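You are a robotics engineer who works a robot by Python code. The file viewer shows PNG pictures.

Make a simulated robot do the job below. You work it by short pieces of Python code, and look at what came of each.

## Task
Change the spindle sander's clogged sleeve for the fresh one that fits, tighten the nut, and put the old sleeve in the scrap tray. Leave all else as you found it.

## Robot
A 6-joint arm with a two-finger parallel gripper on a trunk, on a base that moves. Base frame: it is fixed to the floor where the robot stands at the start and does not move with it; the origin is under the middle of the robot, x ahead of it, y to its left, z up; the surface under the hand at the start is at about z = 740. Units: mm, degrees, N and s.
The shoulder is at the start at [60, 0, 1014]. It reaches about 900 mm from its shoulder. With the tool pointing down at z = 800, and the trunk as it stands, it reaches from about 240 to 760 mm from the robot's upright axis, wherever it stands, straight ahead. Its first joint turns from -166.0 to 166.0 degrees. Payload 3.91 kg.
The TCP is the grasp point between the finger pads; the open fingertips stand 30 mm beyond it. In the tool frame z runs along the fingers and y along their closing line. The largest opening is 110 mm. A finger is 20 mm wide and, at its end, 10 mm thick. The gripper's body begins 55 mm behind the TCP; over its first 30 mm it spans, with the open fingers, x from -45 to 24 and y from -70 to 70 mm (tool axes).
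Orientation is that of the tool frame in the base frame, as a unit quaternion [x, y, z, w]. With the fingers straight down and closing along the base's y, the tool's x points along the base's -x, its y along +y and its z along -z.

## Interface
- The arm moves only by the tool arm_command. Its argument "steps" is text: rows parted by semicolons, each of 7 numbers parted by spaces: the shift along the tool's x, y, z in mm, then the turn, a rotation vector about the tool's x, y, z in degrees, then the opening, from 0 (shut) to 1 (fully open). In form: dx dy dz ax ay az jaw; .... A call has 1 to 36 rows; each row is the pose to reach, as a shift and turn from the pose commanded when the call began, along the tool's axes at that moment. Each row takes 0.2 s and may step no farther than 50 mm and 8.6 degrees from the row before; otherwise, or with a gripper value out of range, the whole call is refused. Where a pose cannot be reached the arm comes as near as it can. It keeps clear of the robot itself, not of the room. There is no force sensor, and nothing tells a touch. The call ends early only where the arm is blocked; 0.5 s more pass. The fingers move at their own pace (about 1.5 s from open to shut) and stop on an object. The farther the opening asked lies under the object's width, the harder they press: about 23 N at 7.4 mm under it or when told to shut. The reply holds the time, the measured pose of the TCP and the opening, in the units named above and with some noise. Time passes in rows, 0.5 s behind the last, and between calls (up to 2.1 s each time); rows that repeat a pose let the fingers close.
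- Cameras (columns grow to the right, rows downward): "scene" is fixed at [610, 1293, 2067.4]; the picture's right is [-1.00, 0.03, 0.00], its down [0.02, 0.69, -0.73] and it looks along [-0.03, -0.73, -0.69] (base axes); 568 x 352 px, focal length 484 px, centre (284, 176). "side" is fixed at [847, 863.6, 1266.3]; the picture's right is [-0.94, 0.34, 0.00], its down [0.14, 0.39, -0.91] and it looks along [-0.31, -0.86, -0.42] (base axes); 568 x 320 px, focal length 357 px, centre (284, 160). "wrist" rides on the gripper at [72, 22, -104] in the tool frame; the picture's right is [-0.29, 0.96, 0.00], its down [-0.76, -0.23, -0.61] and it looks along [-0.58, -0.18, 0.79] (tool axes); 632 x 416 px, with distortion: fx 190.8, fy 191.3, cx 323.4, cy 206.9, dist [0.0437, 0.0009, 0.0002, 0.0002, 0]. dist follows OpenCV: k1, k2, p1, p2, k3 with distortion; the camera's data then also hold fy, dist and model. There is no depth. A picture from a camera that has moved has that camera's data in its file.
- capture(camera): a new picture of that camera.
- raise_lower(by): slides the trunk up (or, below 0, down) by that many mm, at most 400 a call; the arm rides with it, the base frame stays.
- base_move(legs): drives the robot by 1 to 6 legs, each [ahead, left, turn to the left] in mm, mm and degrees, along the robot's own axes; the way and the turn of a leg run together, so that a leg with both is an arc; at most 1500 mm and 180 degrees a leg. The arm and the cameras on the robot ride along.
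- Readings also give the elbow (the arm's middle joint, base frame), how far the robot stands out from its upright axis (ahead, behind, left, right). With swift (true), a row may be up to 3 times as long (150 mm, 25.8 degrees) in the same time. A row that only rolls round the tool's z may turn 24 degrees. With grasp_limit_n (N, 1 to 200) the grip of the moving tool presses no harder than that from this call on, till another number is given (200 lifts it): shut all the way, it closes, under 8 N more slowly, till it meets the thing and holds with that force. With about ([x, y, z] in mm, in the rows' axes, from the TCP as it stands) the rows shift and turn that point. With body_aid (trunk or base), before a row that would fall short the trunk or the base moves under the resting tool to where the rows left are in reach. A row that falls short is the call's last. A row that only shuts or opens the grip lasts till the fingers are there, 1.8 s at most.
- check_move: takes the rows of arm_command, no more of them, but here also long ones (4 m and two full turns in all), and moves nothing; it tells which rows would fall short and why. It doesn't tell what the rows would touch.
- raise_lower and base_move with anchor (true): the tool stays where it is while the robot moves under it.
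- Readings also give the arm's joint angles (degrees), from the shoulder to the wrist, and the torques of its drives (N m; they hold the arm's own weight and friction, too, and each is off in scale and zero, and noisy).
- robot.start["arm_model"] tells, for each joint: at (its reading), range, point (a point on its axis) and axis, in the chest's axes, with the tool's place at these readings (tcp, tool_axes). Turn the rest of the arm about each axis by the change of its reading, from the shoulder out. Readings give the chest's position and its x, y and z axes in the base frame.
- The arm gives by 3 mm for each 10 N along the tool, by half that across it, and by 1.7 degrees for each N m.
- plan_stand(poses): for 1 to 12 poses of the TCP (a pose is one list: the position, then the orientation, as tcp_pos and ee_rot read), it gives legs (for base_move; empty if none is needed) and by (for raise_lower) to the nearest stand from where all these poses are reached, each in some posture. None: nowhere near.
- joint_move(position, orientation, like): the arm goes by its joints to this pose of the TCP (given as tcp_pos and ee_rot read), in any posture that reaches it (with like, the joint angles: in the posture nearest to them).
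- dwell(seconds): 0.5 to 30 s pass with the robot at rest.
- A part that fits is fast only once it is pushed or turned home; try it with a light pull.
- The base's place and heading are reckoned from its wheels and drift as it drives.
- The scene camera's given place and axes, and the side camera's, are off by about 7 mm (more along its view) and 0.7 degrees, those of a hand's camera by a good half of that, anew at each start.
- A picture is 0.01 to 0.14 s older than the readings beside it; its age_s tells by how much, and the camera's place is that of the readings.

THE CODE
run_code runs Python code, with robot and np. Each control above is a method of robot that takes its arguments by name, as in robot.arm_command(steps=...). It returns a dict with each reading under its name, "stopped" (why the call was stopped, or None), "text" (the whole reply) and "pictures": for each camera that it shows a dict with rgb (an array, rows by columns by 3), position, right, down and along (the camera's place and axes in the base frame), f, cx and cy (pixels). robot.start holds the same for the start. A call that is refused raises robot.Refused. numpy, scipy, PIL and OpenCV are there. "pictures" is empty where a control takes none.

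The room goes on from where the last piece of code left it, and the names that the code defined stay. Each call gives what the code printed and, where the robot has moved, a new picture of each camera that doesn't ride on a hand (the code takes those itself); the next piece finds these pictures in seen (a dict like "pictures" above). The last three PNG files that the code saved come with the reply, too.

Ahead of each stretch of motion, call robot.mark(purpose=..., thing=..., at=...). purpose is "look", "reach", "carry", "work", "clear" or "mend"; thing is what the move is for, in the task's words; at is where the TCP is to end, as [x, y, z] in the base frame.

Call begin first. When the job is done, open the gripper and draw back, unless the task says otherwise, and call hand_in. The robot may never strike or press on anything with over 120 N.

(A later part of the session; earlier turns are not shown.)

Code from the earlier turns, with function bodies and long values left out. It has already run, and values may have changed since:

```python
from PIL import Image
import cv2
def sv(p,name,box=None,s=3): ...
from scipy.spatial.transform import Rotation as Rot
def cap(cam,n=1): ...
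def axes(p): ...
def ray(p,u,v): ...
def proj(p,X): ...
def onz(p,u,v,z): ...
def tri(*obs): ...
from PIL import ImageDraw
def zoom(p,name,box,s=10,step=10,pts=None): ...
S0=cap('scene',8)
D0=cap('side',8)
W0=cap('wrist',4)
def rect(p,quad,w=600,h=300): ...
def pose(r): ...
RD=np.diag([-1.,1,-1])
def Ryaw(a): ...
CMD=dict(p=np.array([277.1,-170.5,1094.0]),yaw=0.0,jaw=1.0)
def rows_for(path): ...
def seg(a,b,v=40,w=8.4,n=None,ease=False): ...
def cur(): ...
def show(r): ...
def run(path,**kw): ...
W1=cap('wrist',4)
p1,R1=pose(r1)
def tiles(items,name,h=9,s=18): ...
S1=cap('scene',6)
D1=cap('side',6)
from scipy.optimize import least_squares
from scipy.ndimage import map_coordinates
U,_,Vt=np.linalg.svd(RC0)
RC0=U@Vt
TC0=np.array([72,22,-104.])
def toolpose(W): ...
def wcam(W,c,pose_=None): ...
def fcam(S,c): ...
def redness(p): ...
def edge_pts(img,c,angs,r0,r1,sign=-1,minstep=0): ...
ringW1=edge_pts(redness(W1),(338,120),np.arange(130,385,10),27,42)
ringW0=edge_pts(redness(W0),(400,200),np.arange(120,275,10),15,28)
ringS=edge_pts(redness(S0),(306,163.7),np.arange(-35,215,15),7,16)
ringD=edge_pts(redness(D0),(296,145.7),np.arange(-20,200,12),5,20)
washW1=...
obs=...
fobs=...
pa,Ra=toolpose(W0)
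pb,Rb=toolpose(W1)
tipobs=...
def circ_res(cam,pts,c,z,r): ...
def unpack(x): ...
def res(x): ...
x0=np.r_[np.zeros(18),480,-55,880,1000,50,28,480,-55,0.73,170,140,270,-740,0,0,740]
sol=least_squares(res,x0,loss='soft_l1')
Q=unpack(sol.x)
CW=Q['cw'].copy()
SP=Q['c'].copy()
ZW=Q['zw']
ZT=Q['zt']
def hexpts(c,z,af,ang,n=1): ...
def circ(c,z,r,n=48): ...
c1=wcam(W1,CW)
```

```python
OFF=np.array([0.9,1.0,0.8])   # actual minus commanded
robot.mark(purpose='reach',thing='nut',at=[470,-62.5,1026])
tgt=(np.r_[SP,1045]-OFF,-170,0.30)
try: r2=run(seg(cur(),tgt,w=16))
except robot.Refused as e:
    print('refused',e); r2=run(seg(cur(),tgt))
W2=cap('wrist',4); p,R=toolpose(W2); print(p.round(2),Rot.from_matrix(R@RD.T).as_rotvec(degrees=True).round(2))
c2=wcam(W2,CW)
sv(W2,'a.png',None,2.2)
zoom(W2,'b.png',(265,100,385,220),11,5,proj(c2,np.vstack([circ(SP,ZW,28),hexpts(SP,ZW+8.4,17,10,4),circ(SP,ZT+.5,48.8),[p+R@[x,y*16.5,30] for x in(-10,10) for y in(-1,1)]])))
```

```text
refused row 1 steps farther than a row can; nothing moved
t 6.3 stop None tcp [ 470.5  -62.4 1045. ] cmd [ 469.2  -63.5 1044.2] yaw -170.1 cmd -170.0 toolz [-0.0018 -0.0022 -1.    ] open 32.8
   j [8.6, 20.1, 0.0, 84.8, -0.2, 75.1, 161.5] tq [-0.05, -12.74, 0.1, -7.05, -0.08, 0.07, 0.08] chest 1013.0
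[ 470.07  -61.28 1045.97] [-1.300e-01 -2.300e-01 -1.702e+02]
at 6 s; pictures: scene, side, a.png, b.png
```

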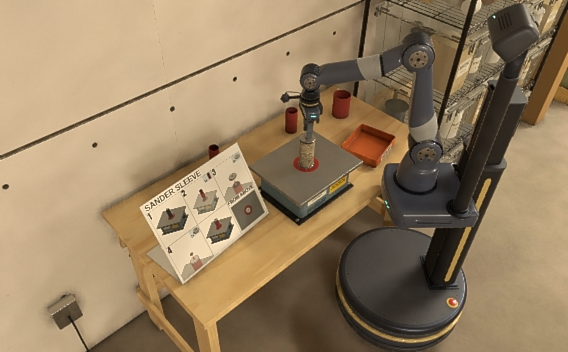

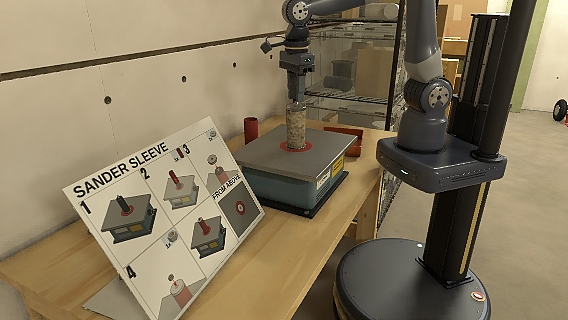

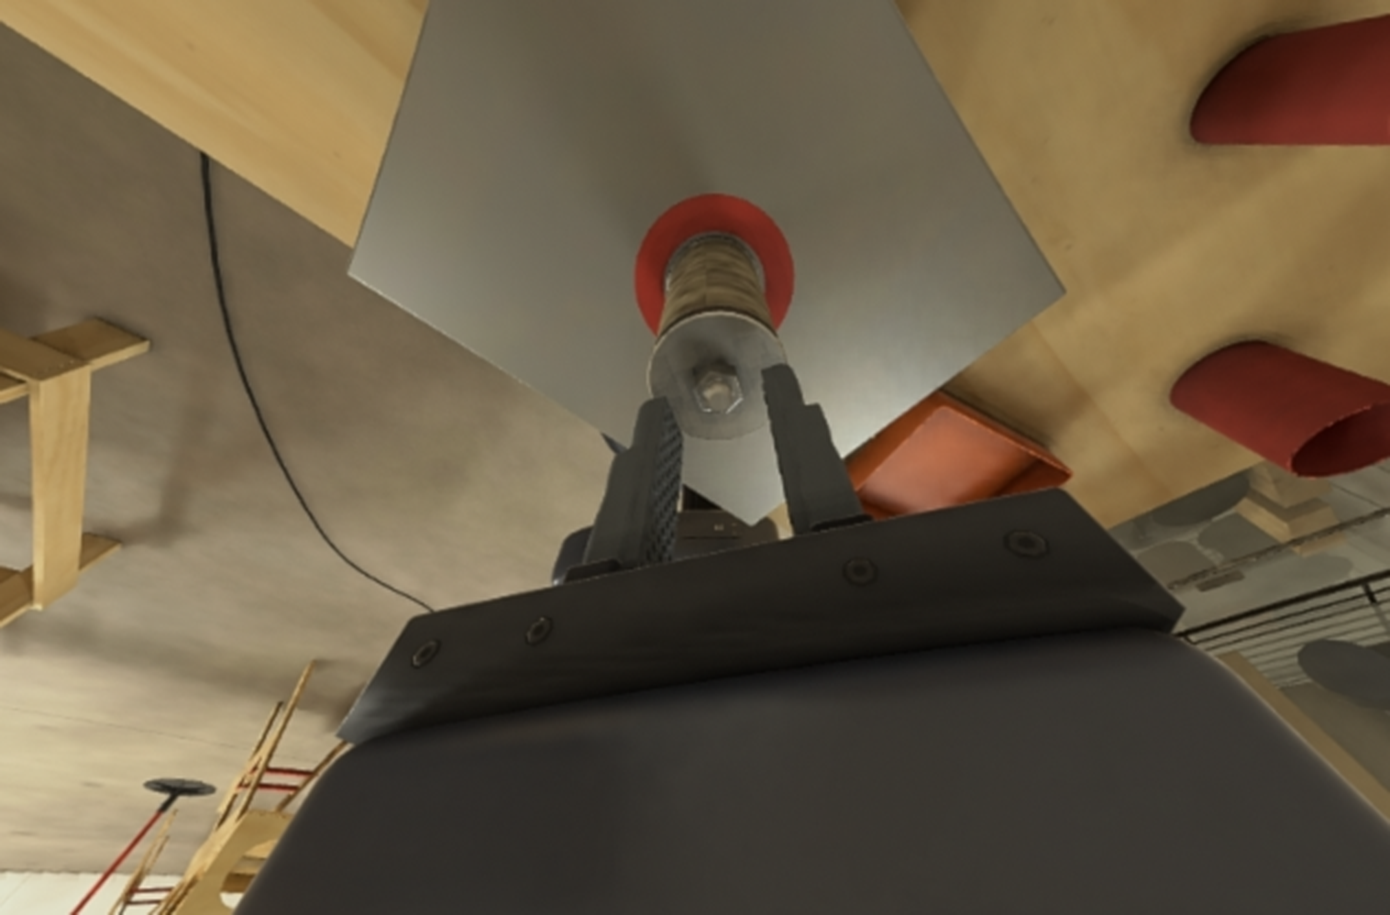

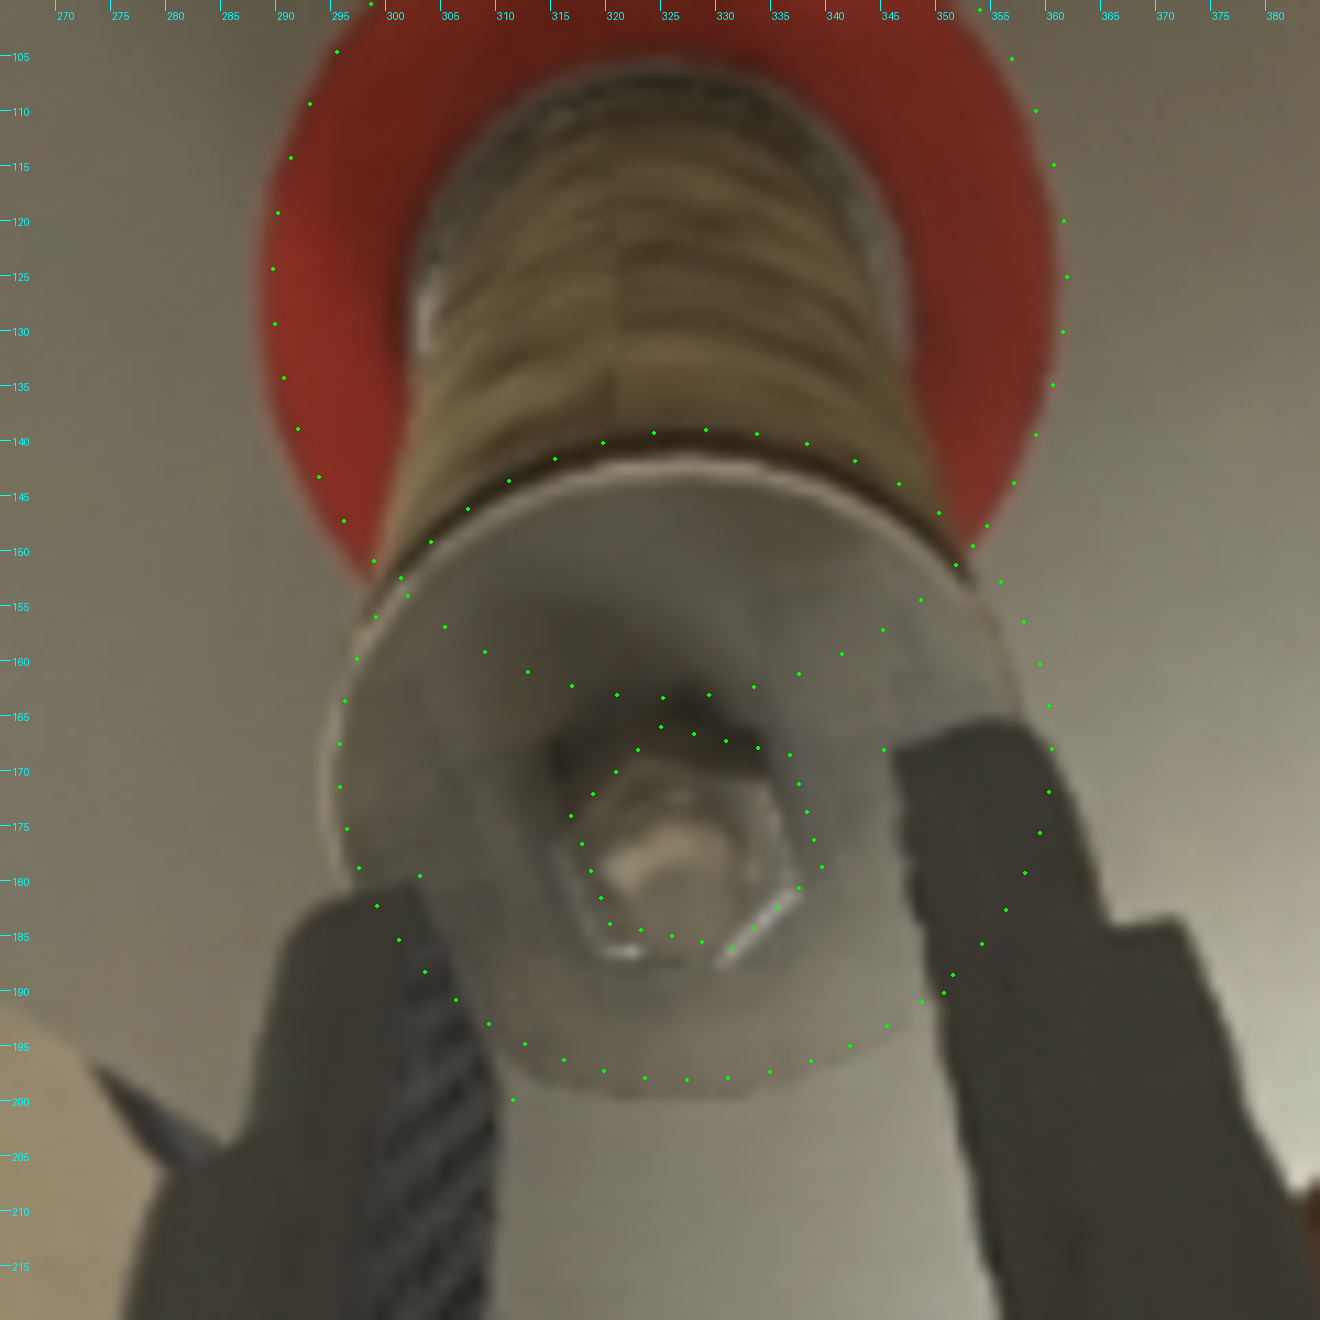

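```python
ringW2=edge_pts(redness(W2),(325,126),np.arange(140,400,10),30,44)
washW2=np.array([(294,172),(294.8,164),(298,157),(305,148.8),(315,143.5),(327,141.6),(338,143.2),(347,148),(354,156),(357.7,163.5),(313,197.7),(320,199.6),(330,200),(338,198),(346,194.5)])
obs2=[o for o in obs if o[1] not in('b3','b2')]+[('W2','near',158.3,124),('W2','far',484.7,133),('W2','right',341.8,238.7)]
tiles([(W2,158.3,124),(W2,484.7,133),(W2,341.8,238.7),(W2,303,180),(W2,310.8,200),(W2,345.8,168.2)],'a.png')
fobs2=fobs+[(33,10,-1,303,180),(33,10,1,345.8,168.2)]
WS=dict(W0=W0,W1=W1,W2=W2); RING=dict(W0=ringW0,W1=ringW1,W2=ringW2,S=ringS,D=ringD); WASH=dict(W1=washW1,W2=washW2)
def res2(x):
    q=unpack(x); C=dict(S=fcam(S0,q['cs']),D=fcam(D0,q['cd'])); o=[]
    for i,(k,W) in enumerate(WS.items()):
        d=x[36+6*i:42+6*i]; p,R=toolpose(W); C[k]=wcam(W,q['cw'],(p+d[:3],Rot.from_rotvec(d[3:],degrees=True).as_matrix()@R)); o+=list(d[:3]/0.5)+list(d[3:]/0.13)
    e=np.array([np.cos(q['ta']),np.sin(q['ta'])]); n=np.array([e[1],-e[0]])
    Pt={k:np.r_[q['tc']+a*q['hw']*e+b*q['hd']*n,q['zt']] for k,(a,b) in dict(far=(-1,1),right=(-1,-1),near=(1,-1),left=(1,1)).items()}
    Pt['wash']=np.r_[q['c'],q['zw']]; Pt['b1']=np.r_[q['b1'],q['zb']]
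    for c,k,u,v in obs2: o+=list((proj(C[c],Pt[k])[0]-[u,v])/(1.5 if k=='b1' else 0.5))
    cc=wcam(W0,q['cw'])
    for op,fx,sy,u,v in fobs2: o+=list((proj(cc,pa+Ra@[fx*x[34]/10,sy*(op/2+x[35]),30])[0]-[u,v])/0.4)
    for c,X,u,v in tipobs: o+=list((proj(C[c],X)[0]-[u,v])/0.6)
    for c,pts in RING.items(): o+=list(circ_res(C[c],pts,q['c'],q['zt']+0.5,q['rr'])/(0.5 if c[0]=='W' else 1.5))
    for c,pts in WASH.items(): o+=list(circ_res(C[c],pts,q['c'],q['zw'],q['rw'])/0.6)
    o+=list(q['cw'][:3]/3)+list(q['cw'][3:]/0.4)
    for k in('cs','cd'): o+=list(q[k][:3]/[7,7,12])+list(q[k][3:]/0.7)
    o+=[(q['zb']-740)/5]+list(q['b3']*1e-3)+[(x[34]-10)/1,x[35]/0.5]
    return np.array(o)
sol2=least_squares(res2,np.r_[sol.x,10,0,np.zeros(18)],loss='soft_l1'); Q=unpack(sol2.x)
for k,v in Q.items(): print(k,np.round(v,2))
print(sol2.x[34:].round(2)); print(np.round(sol2.fun,1))
print(np.sqrt(np.diag(np.linalg.pinv(sol2.jac.T@sol2.jac))).round(2)[[0,1,2,18,19,20,21]])
CW=Q['cw'].copy(); SP=Q['c'].copy(); ZW=Q['zw']; ZT=Q['zt']
p,R=toolpose(W2); d=sol2.x[48:54]; c2=wcam(W2,CW,(p+d[:3],Rot.from_rotvec(d[3:],degrees=True).as_matrix()@R)); print('tcp est',p+d[:3])
zoom(W2,'b.png',(285,130,365,210),15,5,proj(c2,np.vstack([circ(SP,ZW,Q['rw']),hexpts(SP,ZW+8.4,17,10,4),hexpts(SP,ZW,17,10,1),circ(SP,ZW+14,4.5,12)])))
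D2=cap('side',6); zoom(D2,'c.png',(275,80,320,125),24,5,proj(fcam(D2,Q['cd']),np.vstack([circ(SP,ZW,Q['rw'],24),circ(SP,ZW+14,4.5,4)])))
```

```text
cw [ 3.77 -3.03  4.17  0.11 -0.23 -0.01]
cs [  0.98  -1.64 -14.78  -0.44  -0.3    0.89]
cd [ 1.42 -3.88 -5.09 -0.64 -0.28 -0.22]
c [469.57 -61.41]
zt 873.36
zw 996.52
rr 48.87
rw 27.87
tc [469.76 -61.37]
ta 0.73
hw 168.13
hd 138.01
b1 [ 276.53 -816.09]
b3 [ 0. -0.]
zb 740.25
[ 9.79  0.42  0.11  0.27  0.06  0.1  -0.05  0.05 -0.02  0.05  0.19  0.01
  0.07 -0.01  0.03 -0.57 -0.22 -0.    0.04 -0.01]
[ 0.2  0.5  0.1  0.8 -0.4  0.4 -0.   0.1  0.4  0.1  0.6 -0.   0.1 -1.1
 -0.4 -0.   0.3 -0.   0.3 -0.1 -0.1  0.1  0.4 -0.  -0.2  0.   0.7  0.
 -0.5  0.4  0.3  0.4 -0.   2.1  0.7  1.3  0.4  0.4 -0.4 -0.  -0.5  0.3
 -0.7 -0.4  0.1 -0.7 -0.1 -0.8 -0.2 -0.2  0.  -0.2 -0.1 -0.   0.4  0.2
  0.1  0.2 -0.2  0.4  0.1 -3.2 -1.  -0.3  0.5  0.5  0.  -0.  -0.1  0.3
 -0.1  0.3 -0.2 -0.3 -0.1  0.1 -0.4 -0.3  0.   0.2 -0.2 -0.4 -0.5 -0.1
  0.1 -0.2 -0.1 -0.3 -0.2  0.2  0.4  0.1  0.5  0.3  0.3  0.1 -0.1 -0.9
 -1.1 -0.8 -0.3 -0.4  0.3 -0.  -0.1 -0.2  0.   0.  -0.1  0.4 -0.   0.1
  0.2  0.1 -0.1 -0.3 -0.2 -0.1  0.2  0.1  0.  -0.2 -0.3 -0.1 -0.4 -0.1
 -0.  -0.1 -0.  -0.   0.2  0.2 -0.1  0.  -0.1 -0.1  0.  -0.1  0.1  0.2
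  0.1  0.3 -0.   0.2  0.1 -0.1 -0.   0.1  0.   0.3  0.3  0.2  0.2  0.1
  0.5 -0.2 -0.2 -0.2 -0.3 -0.2 -0.3 -0.3 -0.2 -0.2 -0.3 -0.4 -0.3 -0.2
  0.1 -0.1 -0.1  0.4 -0.   0.  -0.  -3.9  0.   0.4  0.3  0.2  0.2  0.2
  0.3  0.1  0.5 -3.9 -0.1  0.3 -0.   0.1  0.2 -0.5  0.   0.3 -0.2 -0.
 -0.6 -1.2  0.  -0.  -0.1  0.4 -0.1 -0.3 -0.4 -0.4  0.   0.2  0.5  0.2
  0.4  0.1 -0.1  0.2 -0.  -0.6 -0.1  0.2  0.1  0.3  0.   1.1  1.3 -1.
  1.4  0.3 -0.6 -0.   0.1 -0.2 -1.2 -0.6 -0.4  1.3  0.2 -0.6 -0.4 -0.9
 -0.4 -0.3  0.   0.  -0.  -0.2  0.8]
[0.63 0.39 0.77 0.4  0.53 1.12 0.75]
tcp est [ 470.10033266  -61.84560435 1045.74449597]
at 6 s; pictures: a.png, b.png, c.png
```

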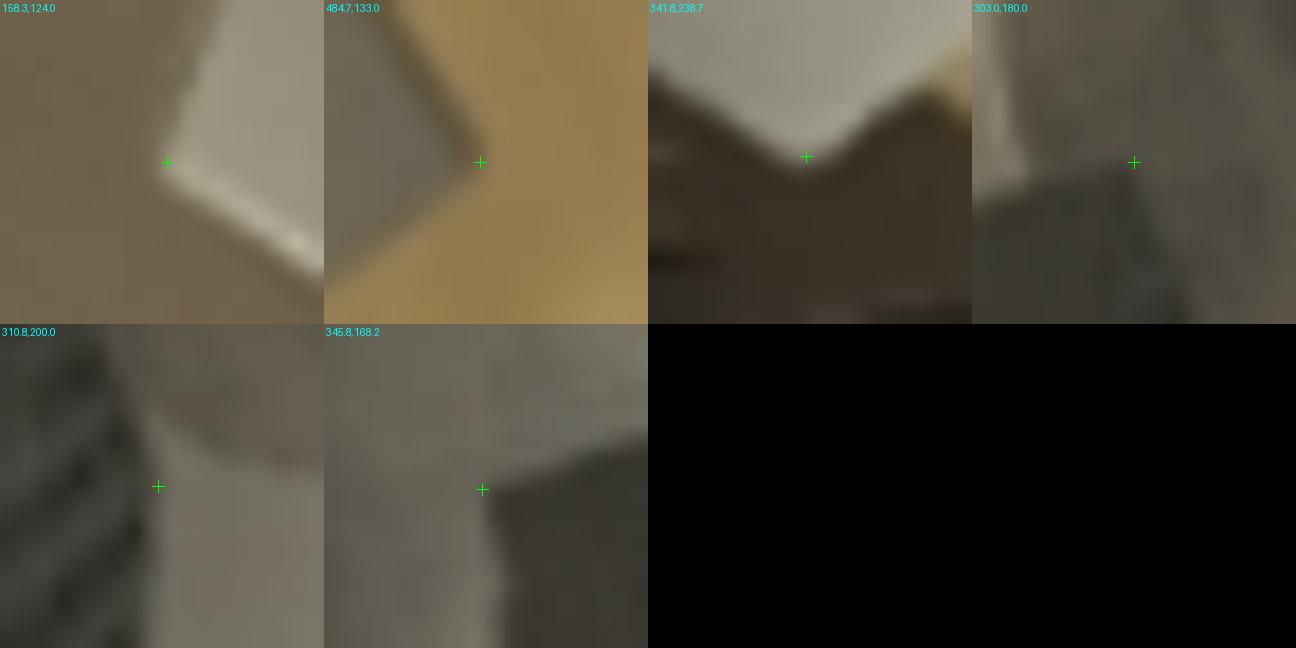

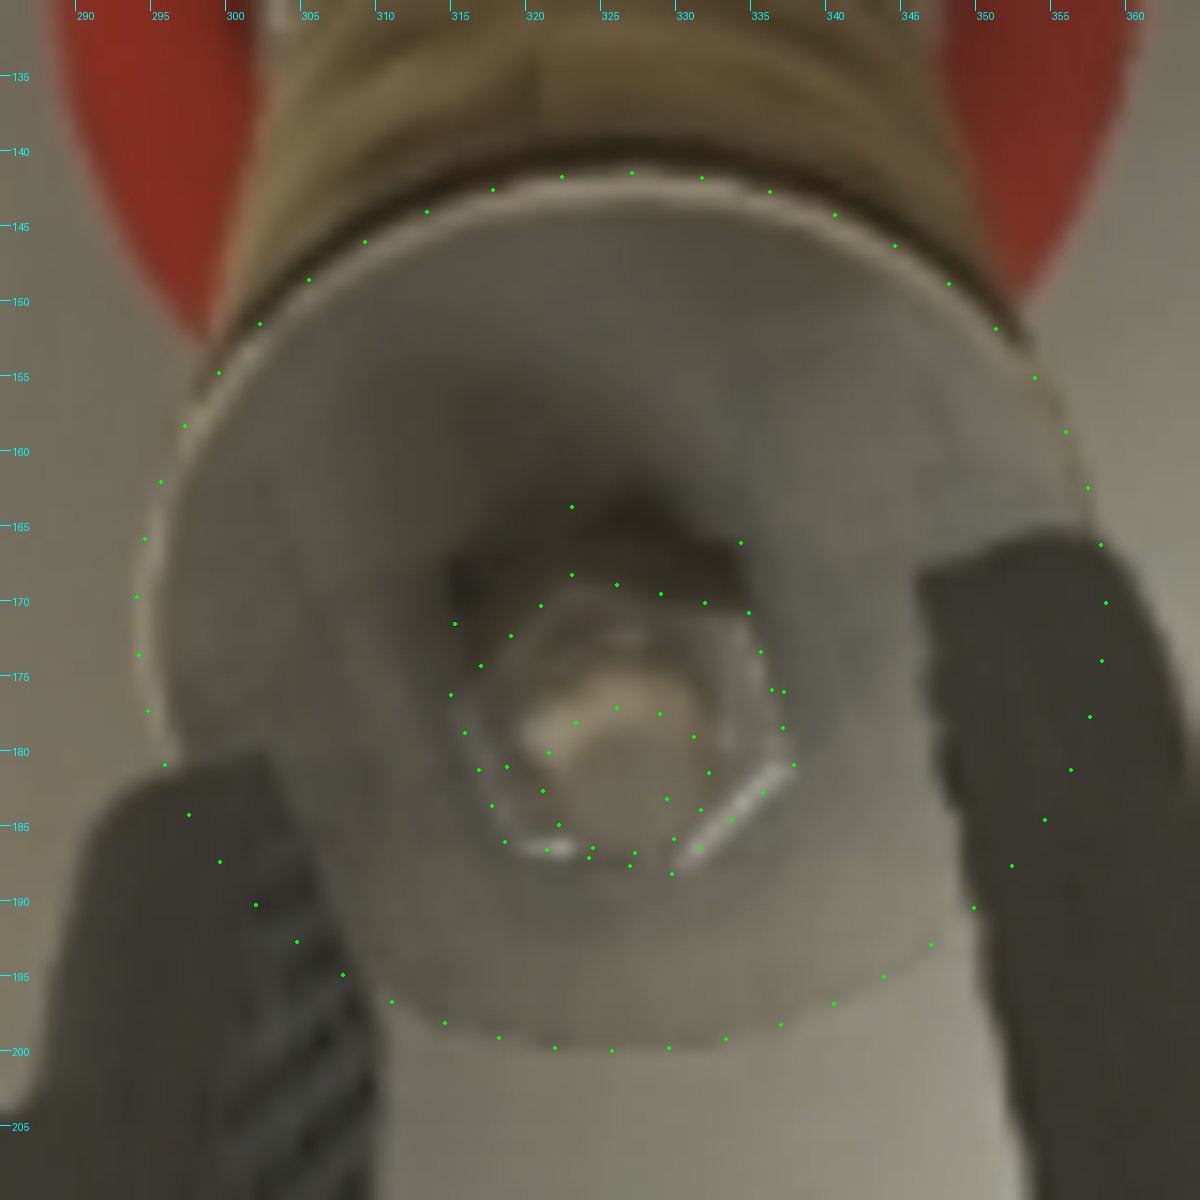

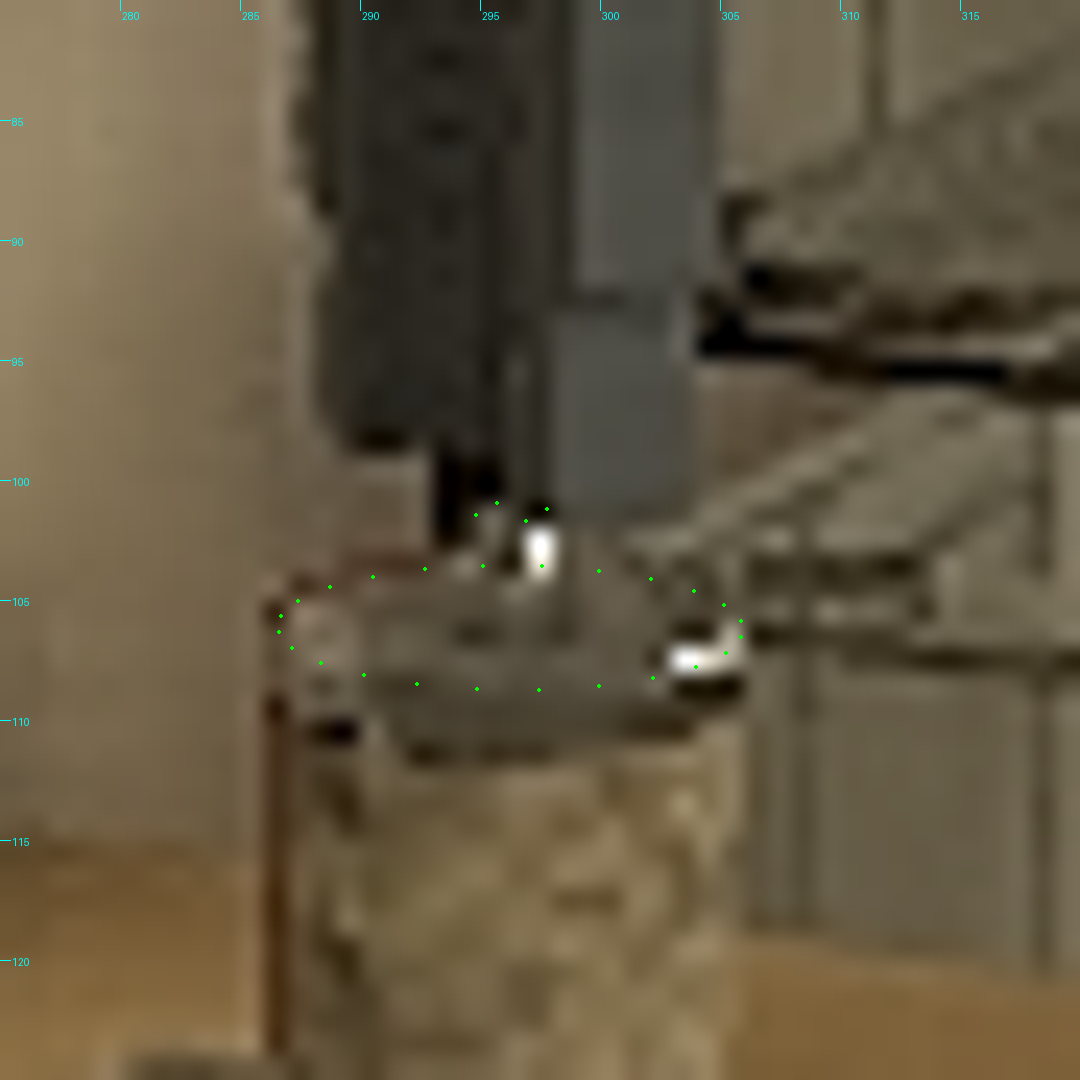

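```python
OFF=np.array([1.0,1.5,1.2])
def C(x,y,z): return np.array([x,y,z],float)-OFF
robot.mark(purpose='reach',thing='nut',at=[469.6,-61.4,1028.3])
g=C(*SP,1028.3)
r3=run(seg(cur(),(g,-170,0.25),n=3,ease=True)+[(g,-170,0.0)])
W3=cap('wrist',4); p,R=toolpose(W3); print(p.round(2),Rot.from_matrix(R@RD.T).as_rotvec(degrees=True).round(2))
zoom(W3,'a.png',(265,100,385,240),9,5)
```

```text
t 7.7 stop None tcp [ 468.4  -62.3 1029. ] cmd [ 468.6  -62.9 1027.1] yaw -170.0 cmd -170.0 toolz [ 0.0018  0.0022 -1.    ] open 16.3
   j [8.8, 20.8, 0.0, 86.9, 0.1, 72.1, 161.1] tq [0.54, -13.21, 0.29, -6.87, 0.01, 0.32, 0.07] chest 1014.5
[ 470.36  -62.41 1028.97] [ 1.6e-01  1.0e-02 -1.7e+02]
at 8 s; pictures: scene, side, a.png
```

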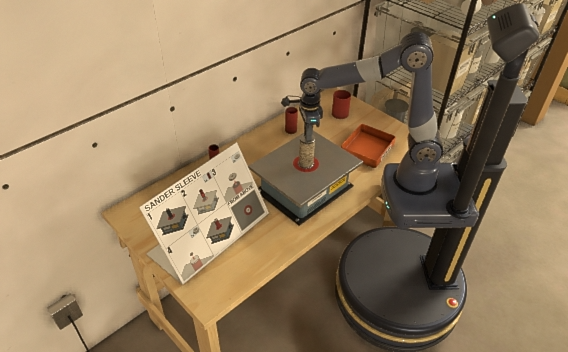

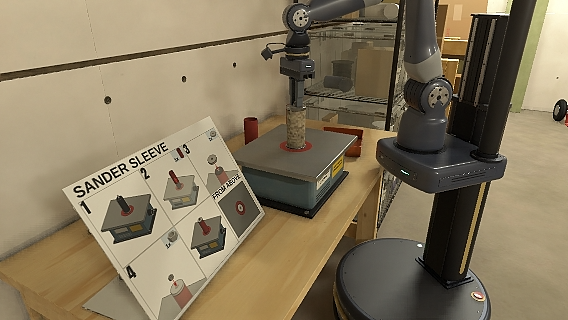

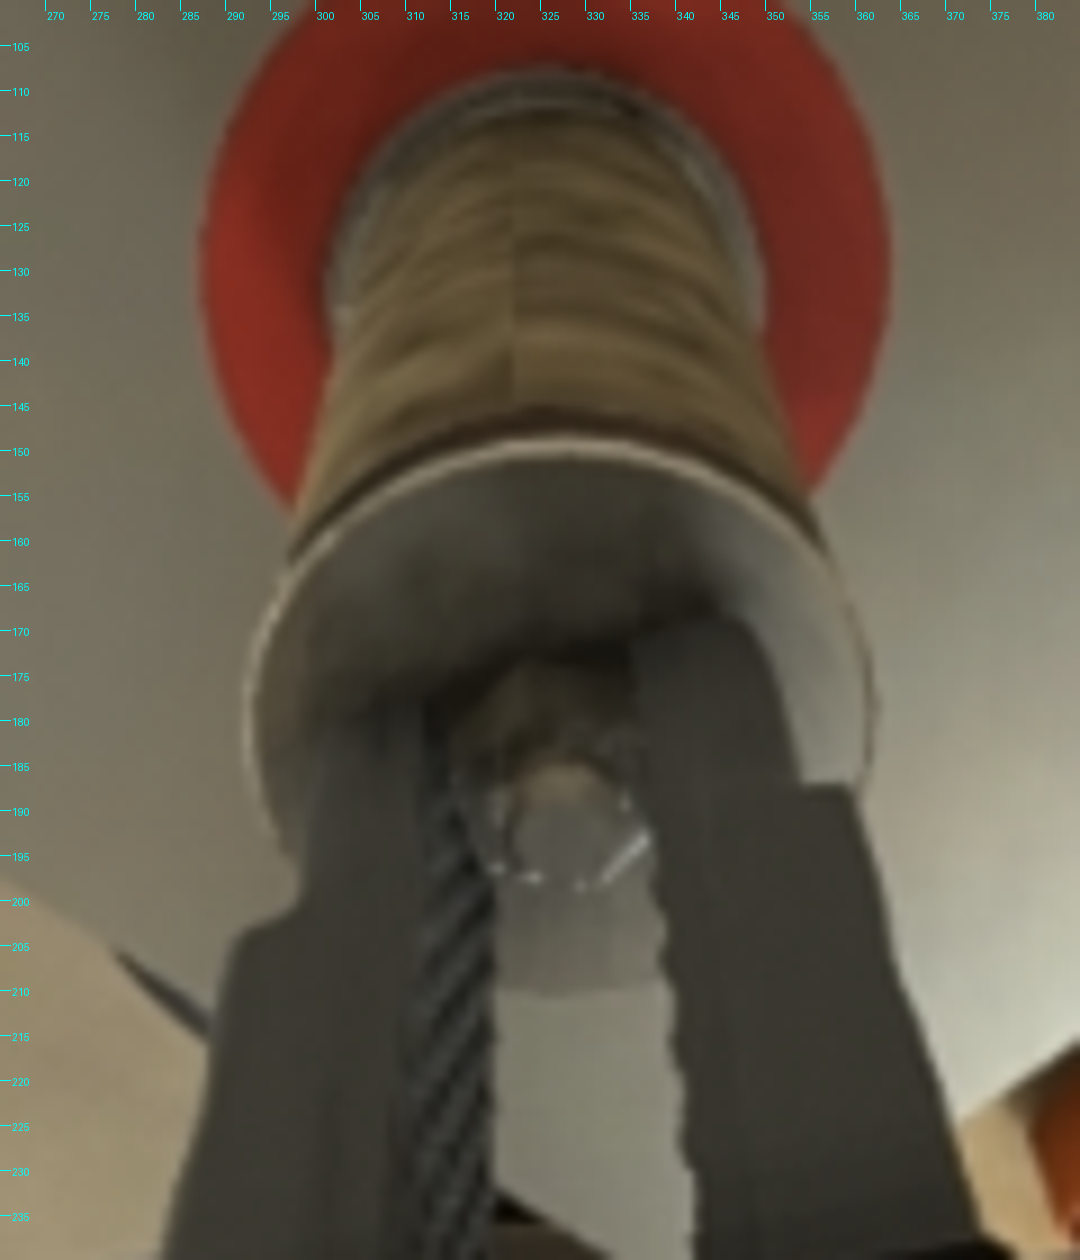

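```python
robot.mark(purpose='work',thing='nut',at=[469.6,-61.4,1028.3])
r4=run(seg(cur(),(g,-146,0.0),w=8))
W4=cap('wrist',4); p,R=toolpose(W4); print(p.round(2),Rot.from_matrix(R@RD.T).as_rotvec(degrees=True).round(2))
zoom(W4,'a.png',(265,100,385,240),9,5)
```

```text
t 8.7 stop None tcp [ 468.3  -62.5 1029.1] cmd [ 468.6  -62.9 1027.1] yaw -146.0 cmd -146.0 toolz [ 1.9e-03  6.0e-04 -1.0e+00] open 16.5
   j [8.8, 20.8, 0.0, 86.9, 0.1, 72.1, 137.3] tq [-0.38, -13.12, -0.18, -7.03, 0.1, 0.32, 0.04] chest 1014.6
[ 469.42  -61.55 1029.44] [ 1.6000e-01  4.0000e-02 -1.4621e+02]
at 9 s; pictures: scene, side, a.png
```

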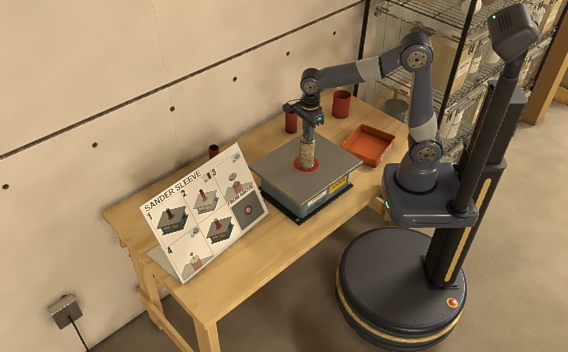

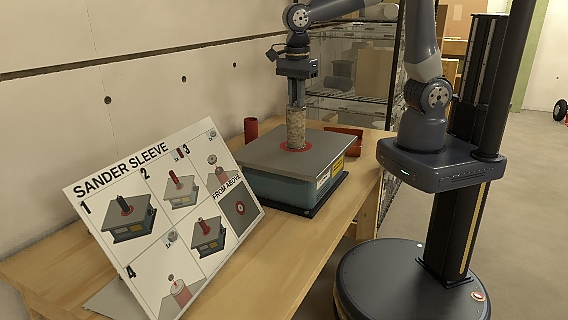

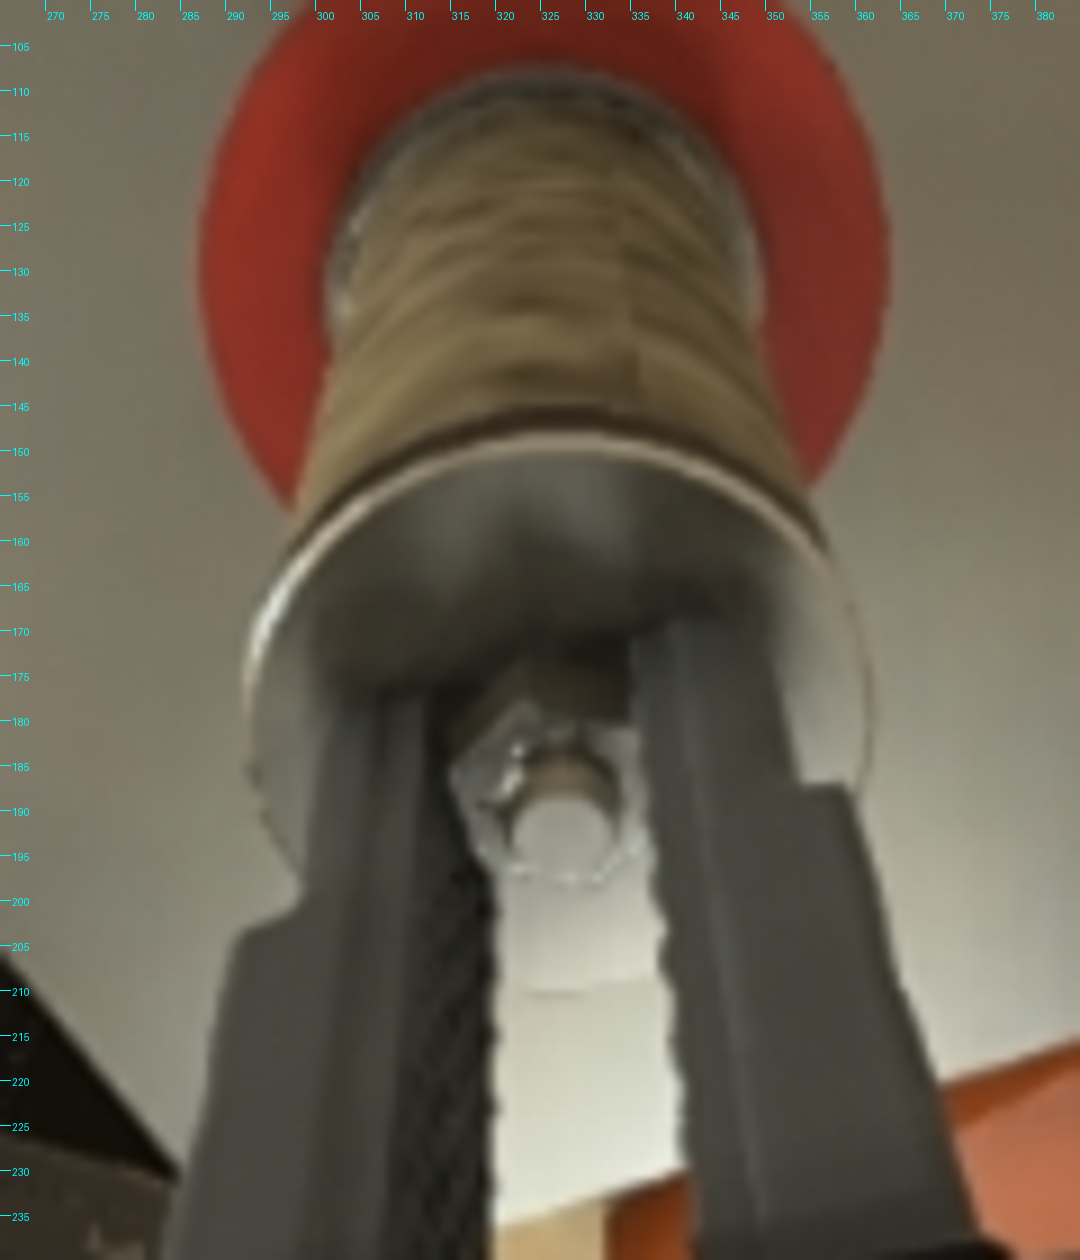

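```python
def roll(yaw,dz=0,jaw=None,w=23.5):
    a=cur(); j=a[2] if jaw is None else jaw
    return seg((a[0],a[1],j),(a[0]+[0,0,dz],yaw,j),w=w)
try: r5=run(roll(130,1.2))
except robot.Refused as e:
    print('refused',e); r5=run(roll(130,0))
W5=cap('wrist',4); p,R=toolpose(W5); print(p.round(2),Rot.from_matrix(R@RD.T).as_rotvec(degrees=True).round(2))
zoom(W5,'a.png',(265,100,385,240),9,5)
```

```text
t 11.5 stop None tcp [ 468.6  -62.4 1030.4] cmd [ 468.6  -62.9 1028.3] yaw 130.0 cmd 130.0 toolz [ 0.0043  0.0046 -1.    ] open 16.5
   j [8.8, 20.7, 0.0, 86.8, 0.2, 72.3, -138.8] tq [1.13, -13.93, 0.03, -6.92, -0.31, 0.15, -0.02] chest 1014.6
[ 469.77  -60.84 1029.78] [ 3.0000e-02 -8.0000e-02  1.2992e+02]
at 11 s; pictures: scene, side, a.png
```

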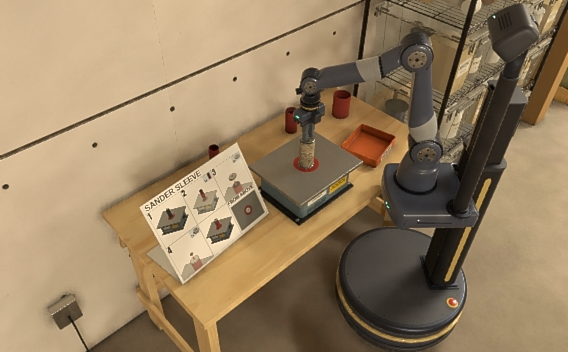

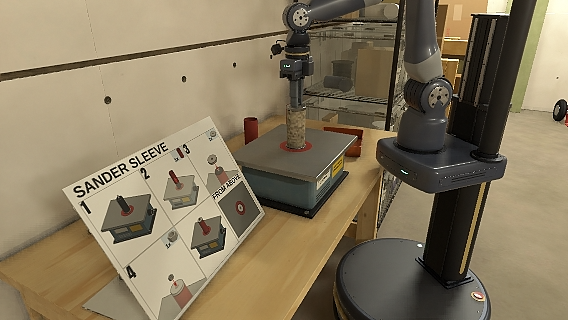

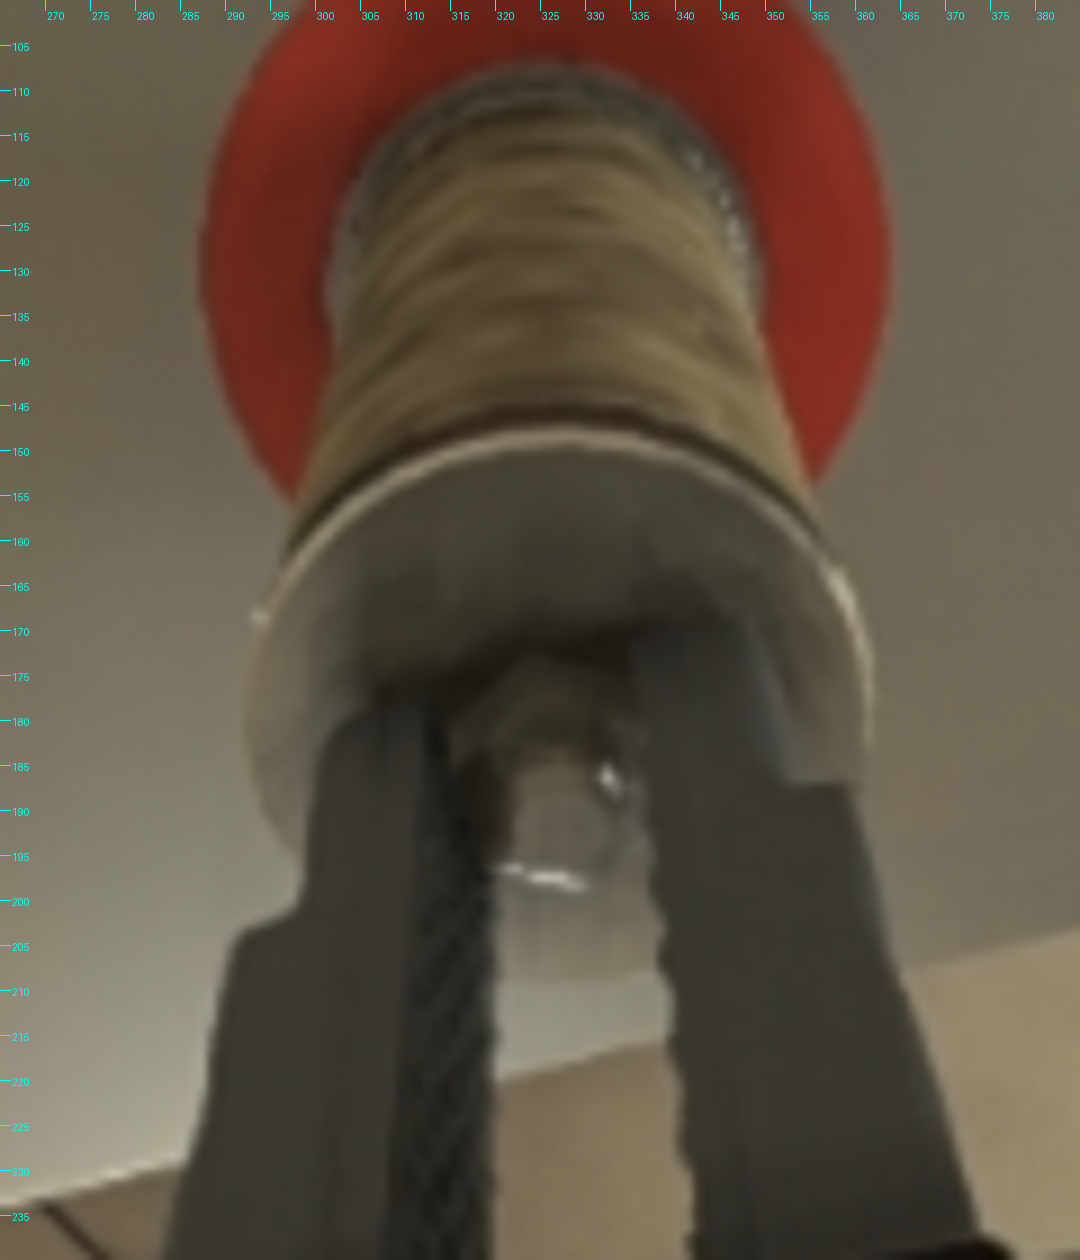

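```python
def gray(p): return p['f32'].mean(2)
def washfit(W,z0=None,show_=False):
    # relative pose of the tool from the ring and washer outline; returns tool position implied by the picture
    p,R=toolpose(W); yaw=np.degrees(np.arctan2(-R[1,0],-R[0,0])); R=Ryaw(yaw)
    cam=wcam(W,CW,(p,R)); red=redness(W); g_=gray(W)
    c=proj(cam,np.r_[SP,ZT+.5])[0]; rr=np.linalg.norm(proj(cam,circ(SP,ZT+.5,48.87))-c,axis=1)
    ring=edge_pts(red,c,np.arange(150,395,6),rr.min()-4,rr.max()+4,minstep=0.002)
    c=proj(cam,np.r_[SP,ZW])[0]; rr=np.linalg.norm(proj(cam,circ(SP,ZW,27.87))-c,axis=1)
    wa=edge_pts(g_,c,np.arange(225,316,5),rr.min()-3,rr.max()+3,sign=-1)
    def f(d):
        cm=wcam(W,CW,(p+d,R)); return np.r_[circ_res(cm,ring,SP,ZT+.5,48.87),circ_res(cm,wa,SP,ZW,27.87)]
    s=least_squares(f,np.zeros(3),loss='soft_l1',f_scale=0.3)
    return (p+s.x).round(2),np.round(np.std(s.fun),2)
def wedge(W):
    g_=gray(W)[135:160,322:332].mean(1); v=np.arange(0,24,0.05); y=map_coordinates(g_,[v],order=3); return round(135.5+v[np.argmax(np.gradient(y))],2)
for W in(W3,W4,W5): print(washfit(W),wedge(W))
ZN0=1027.1   # commanded z with the nut seated
turned=300
def stroke_off(pull=1.5,y1=130):
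    global turned
    a=cur(); zb=ZN0+turned/360*1.5; pb_=np.r_[a[0][:2],zb]
    path=[(a[0],a[1],0.235)]
    path+=seg(path[-1],(pb_,-170,0.235),w=23.5)
    path+=[(pb_,-170,0.0)]
    turned+=y1+170
    path+=seg(path[-1],(np.r_[a[0][:2],ZN0+turned/360*1.5+pull],y1,0.0),w=23.5)
    return run(path)
r6=stroke_off()
W6=cap('wrist',4); print(toolpose(W6)[0].round(2),washfit(W6),wedge(W6))
zoom(W6,'a.png',(265,100,385,240),9,5)
```

```text
(array([ 469.21,  -61.44, 1028.78]), np.float64(0.12)) 148.8
(array([ 469.08,  -61.82, 1028.98]), np.float64(0.11)) 148.1
(array([ 469.16,  -60.58, 1029.16]), np.float64(0.15)) 147.75
t 18.4 stop None tcp [ 468.2  -61.2 1030.9] cmd [ 468.6  -62.9 1031.1] yaw 130.2 cmd 130.0 toolz [-1.8e-03  8.0e-04 -1.0e+00] open 16.5
   j [8.7, 20.8, 0.0, 86.6, 0.2, 72.8, -138.9] tq [1.33, -14.74, -0.25, -8.48, -0.36, 0.26, 0.04] chest 1014.5
[ 469.13  -60.99 1031.09] (array([ 468.29,  -60.11, 1029.76]), np.float64(0.12)) 146.55
at 18 s; pictures: scene, side, a.png
```

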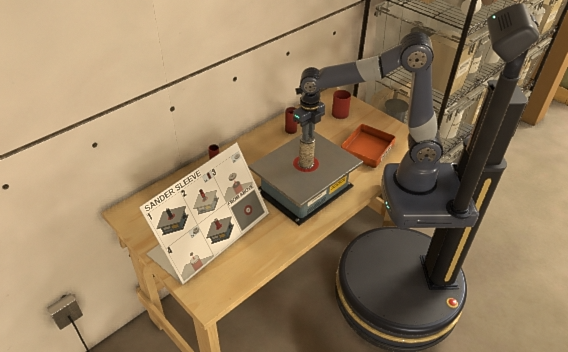

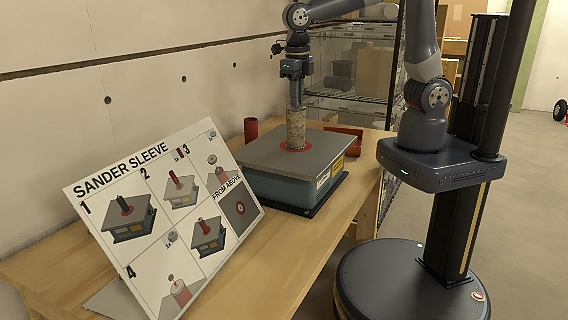

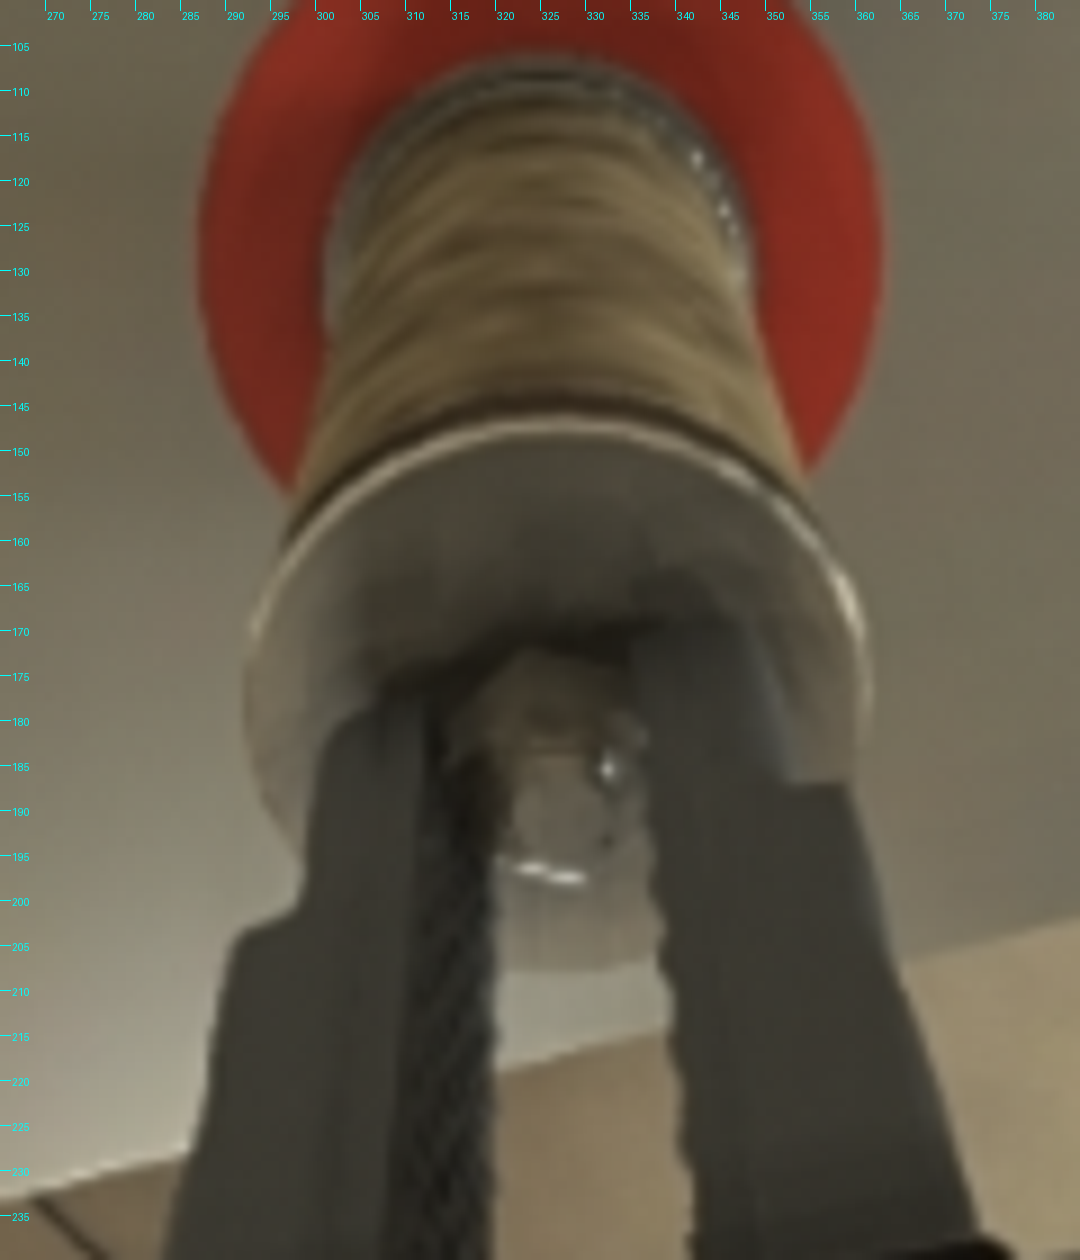

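```python
WW=[]
def held_report(r):
    W=cap('wrist',2); WW.append(W)
    z=(r['tcp_pos'][2]+toolpose(W)[0][2])/2; lag=CMD['p'][2]+1.6-z
    print('   turned',turned,'lag %.2f'%lag,'elbow tq',r['joint torques'][3],'edge',wedge(W))
    return lag,r['joint torques'][3]
for i in range(3):
    r=stroke_off(pull=2.0); lag,tq=held_report(r)
    if r['stopped'] or lag<1.1 or tq>-7.9 or abs(r['opening']-16.5)>0.8: break
zoom(WW[-1],'a.png',(265,100,385,240),9,5)
```

```text
t 25.3 stop None tcp [ 467.6  -61.9 1032.7] cmd [ 468.6  -62.9 1032.8] yaw 129.8 cmd 130.0 toolz [-0.0028  0.0035 -1.    ] open 16.5
   j [8.8, 20.7, 0.0, 86.5, 0.2, 72.9, -138.7] tq [1.03, -14.13, 0.38, -8.58, -0.38, 0.28, -0.01] chest 1014.6
   turned 900 lag 2.10 elbow tq -8.58 edge 146.1
t 32.1 stop None tcp [ 468.3  -61.3 1034.2] cmd [ 468.6  -62.9 1034.1] yaw 129.9 cmd 130.0 toolz [-0.0036  0.0017 -1.    ] open 16.5
   j [8.7, 20.6, 0.0, 86.2, 0.1, 73.3, -138.8] tq [1.32, -15.2, -0.08, -8.33, -0.35, -0.06, 0.07] chest 1014.5
   turned 1200 lag 1.04 elbow tq -8.33 edge 144.95
at 32 s; pictures: scene, side, a.png
```

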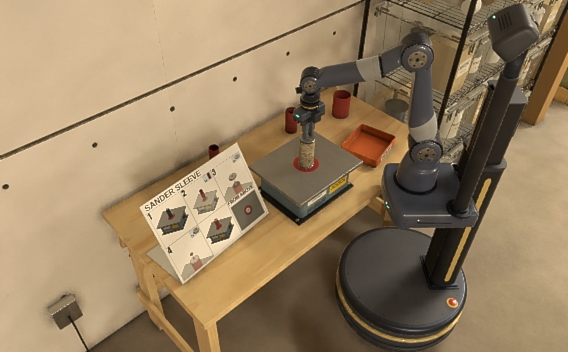

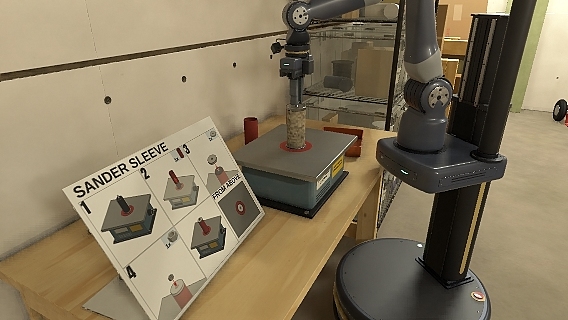

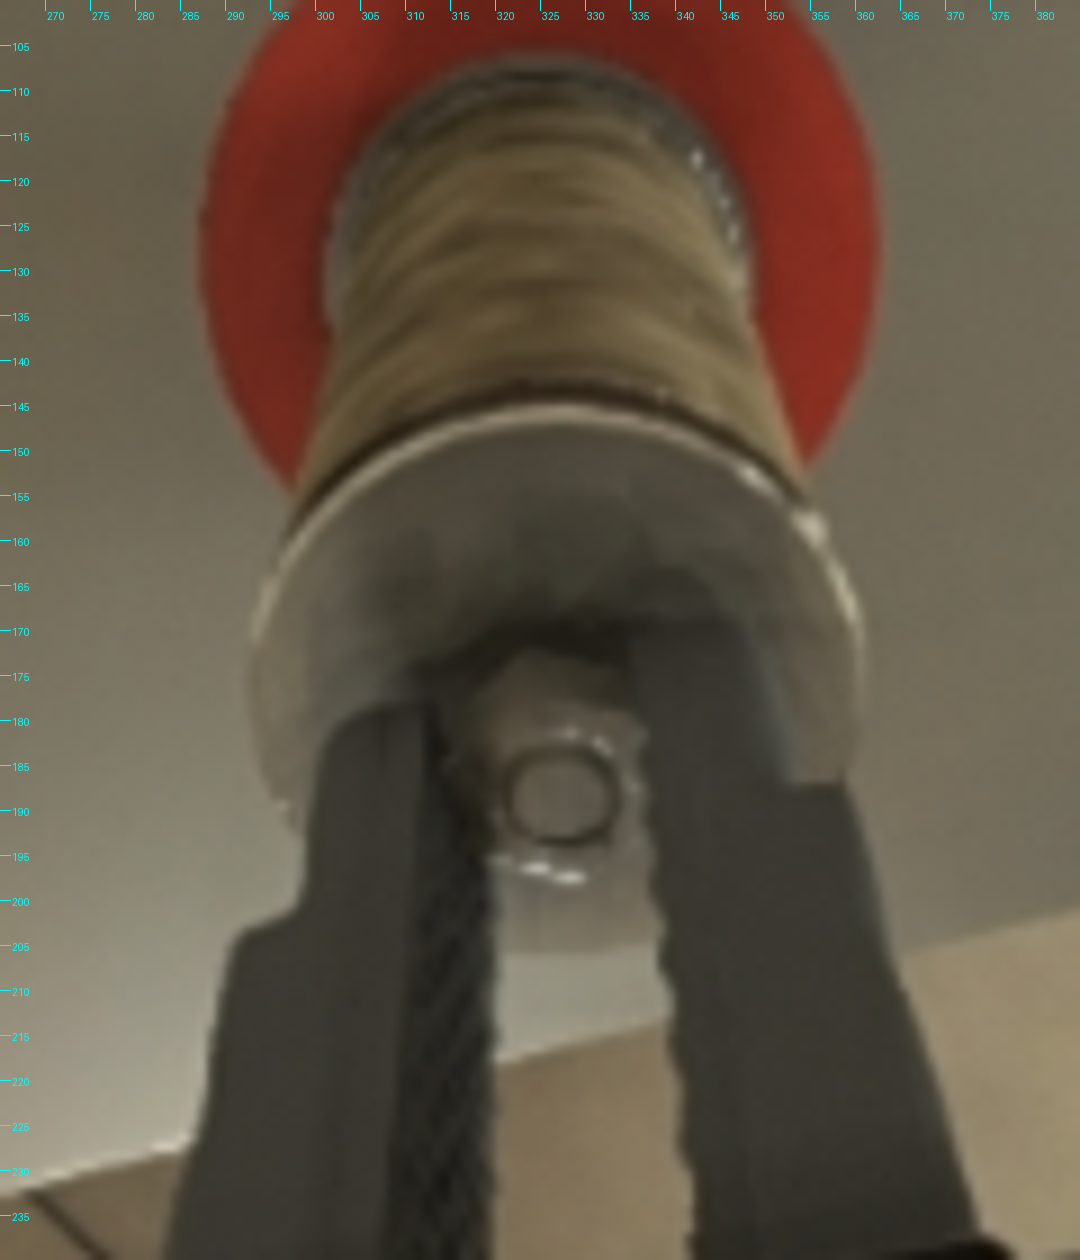

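```python
for i in range(4):
    r=stroke_off(pull=2.0); lag,tq=held_report(r)
    if r['stopped'] or lag<0.7 or tq>-7.95 or abs(r['opening']-16.5)>0.8: break
zoom(WW[-1],'a.png',(265,100,385,240),9,5)
```

```text
t 39.4 stop None tcp [ 467.7  -62.  1035.8] cmd [ 468.6  -62.9 1035.4] yaw 130.0 cmd 130.0 toolz [ 4.5e-03  1.0e-04 -1.0e+00] open 16.5
   j [8.7, 20.2, 0.0, 86.3, 0.1, 73.3, -138.8] tq [1.56, -13.32, -0.01, -7.24, -0.46, 0.37, 0.05] chest 1014.6
   turned 1500 lag 1.17 elbow tq -7.24 edge 143.95
at 39 s; pictures: scene, side, a.png
```

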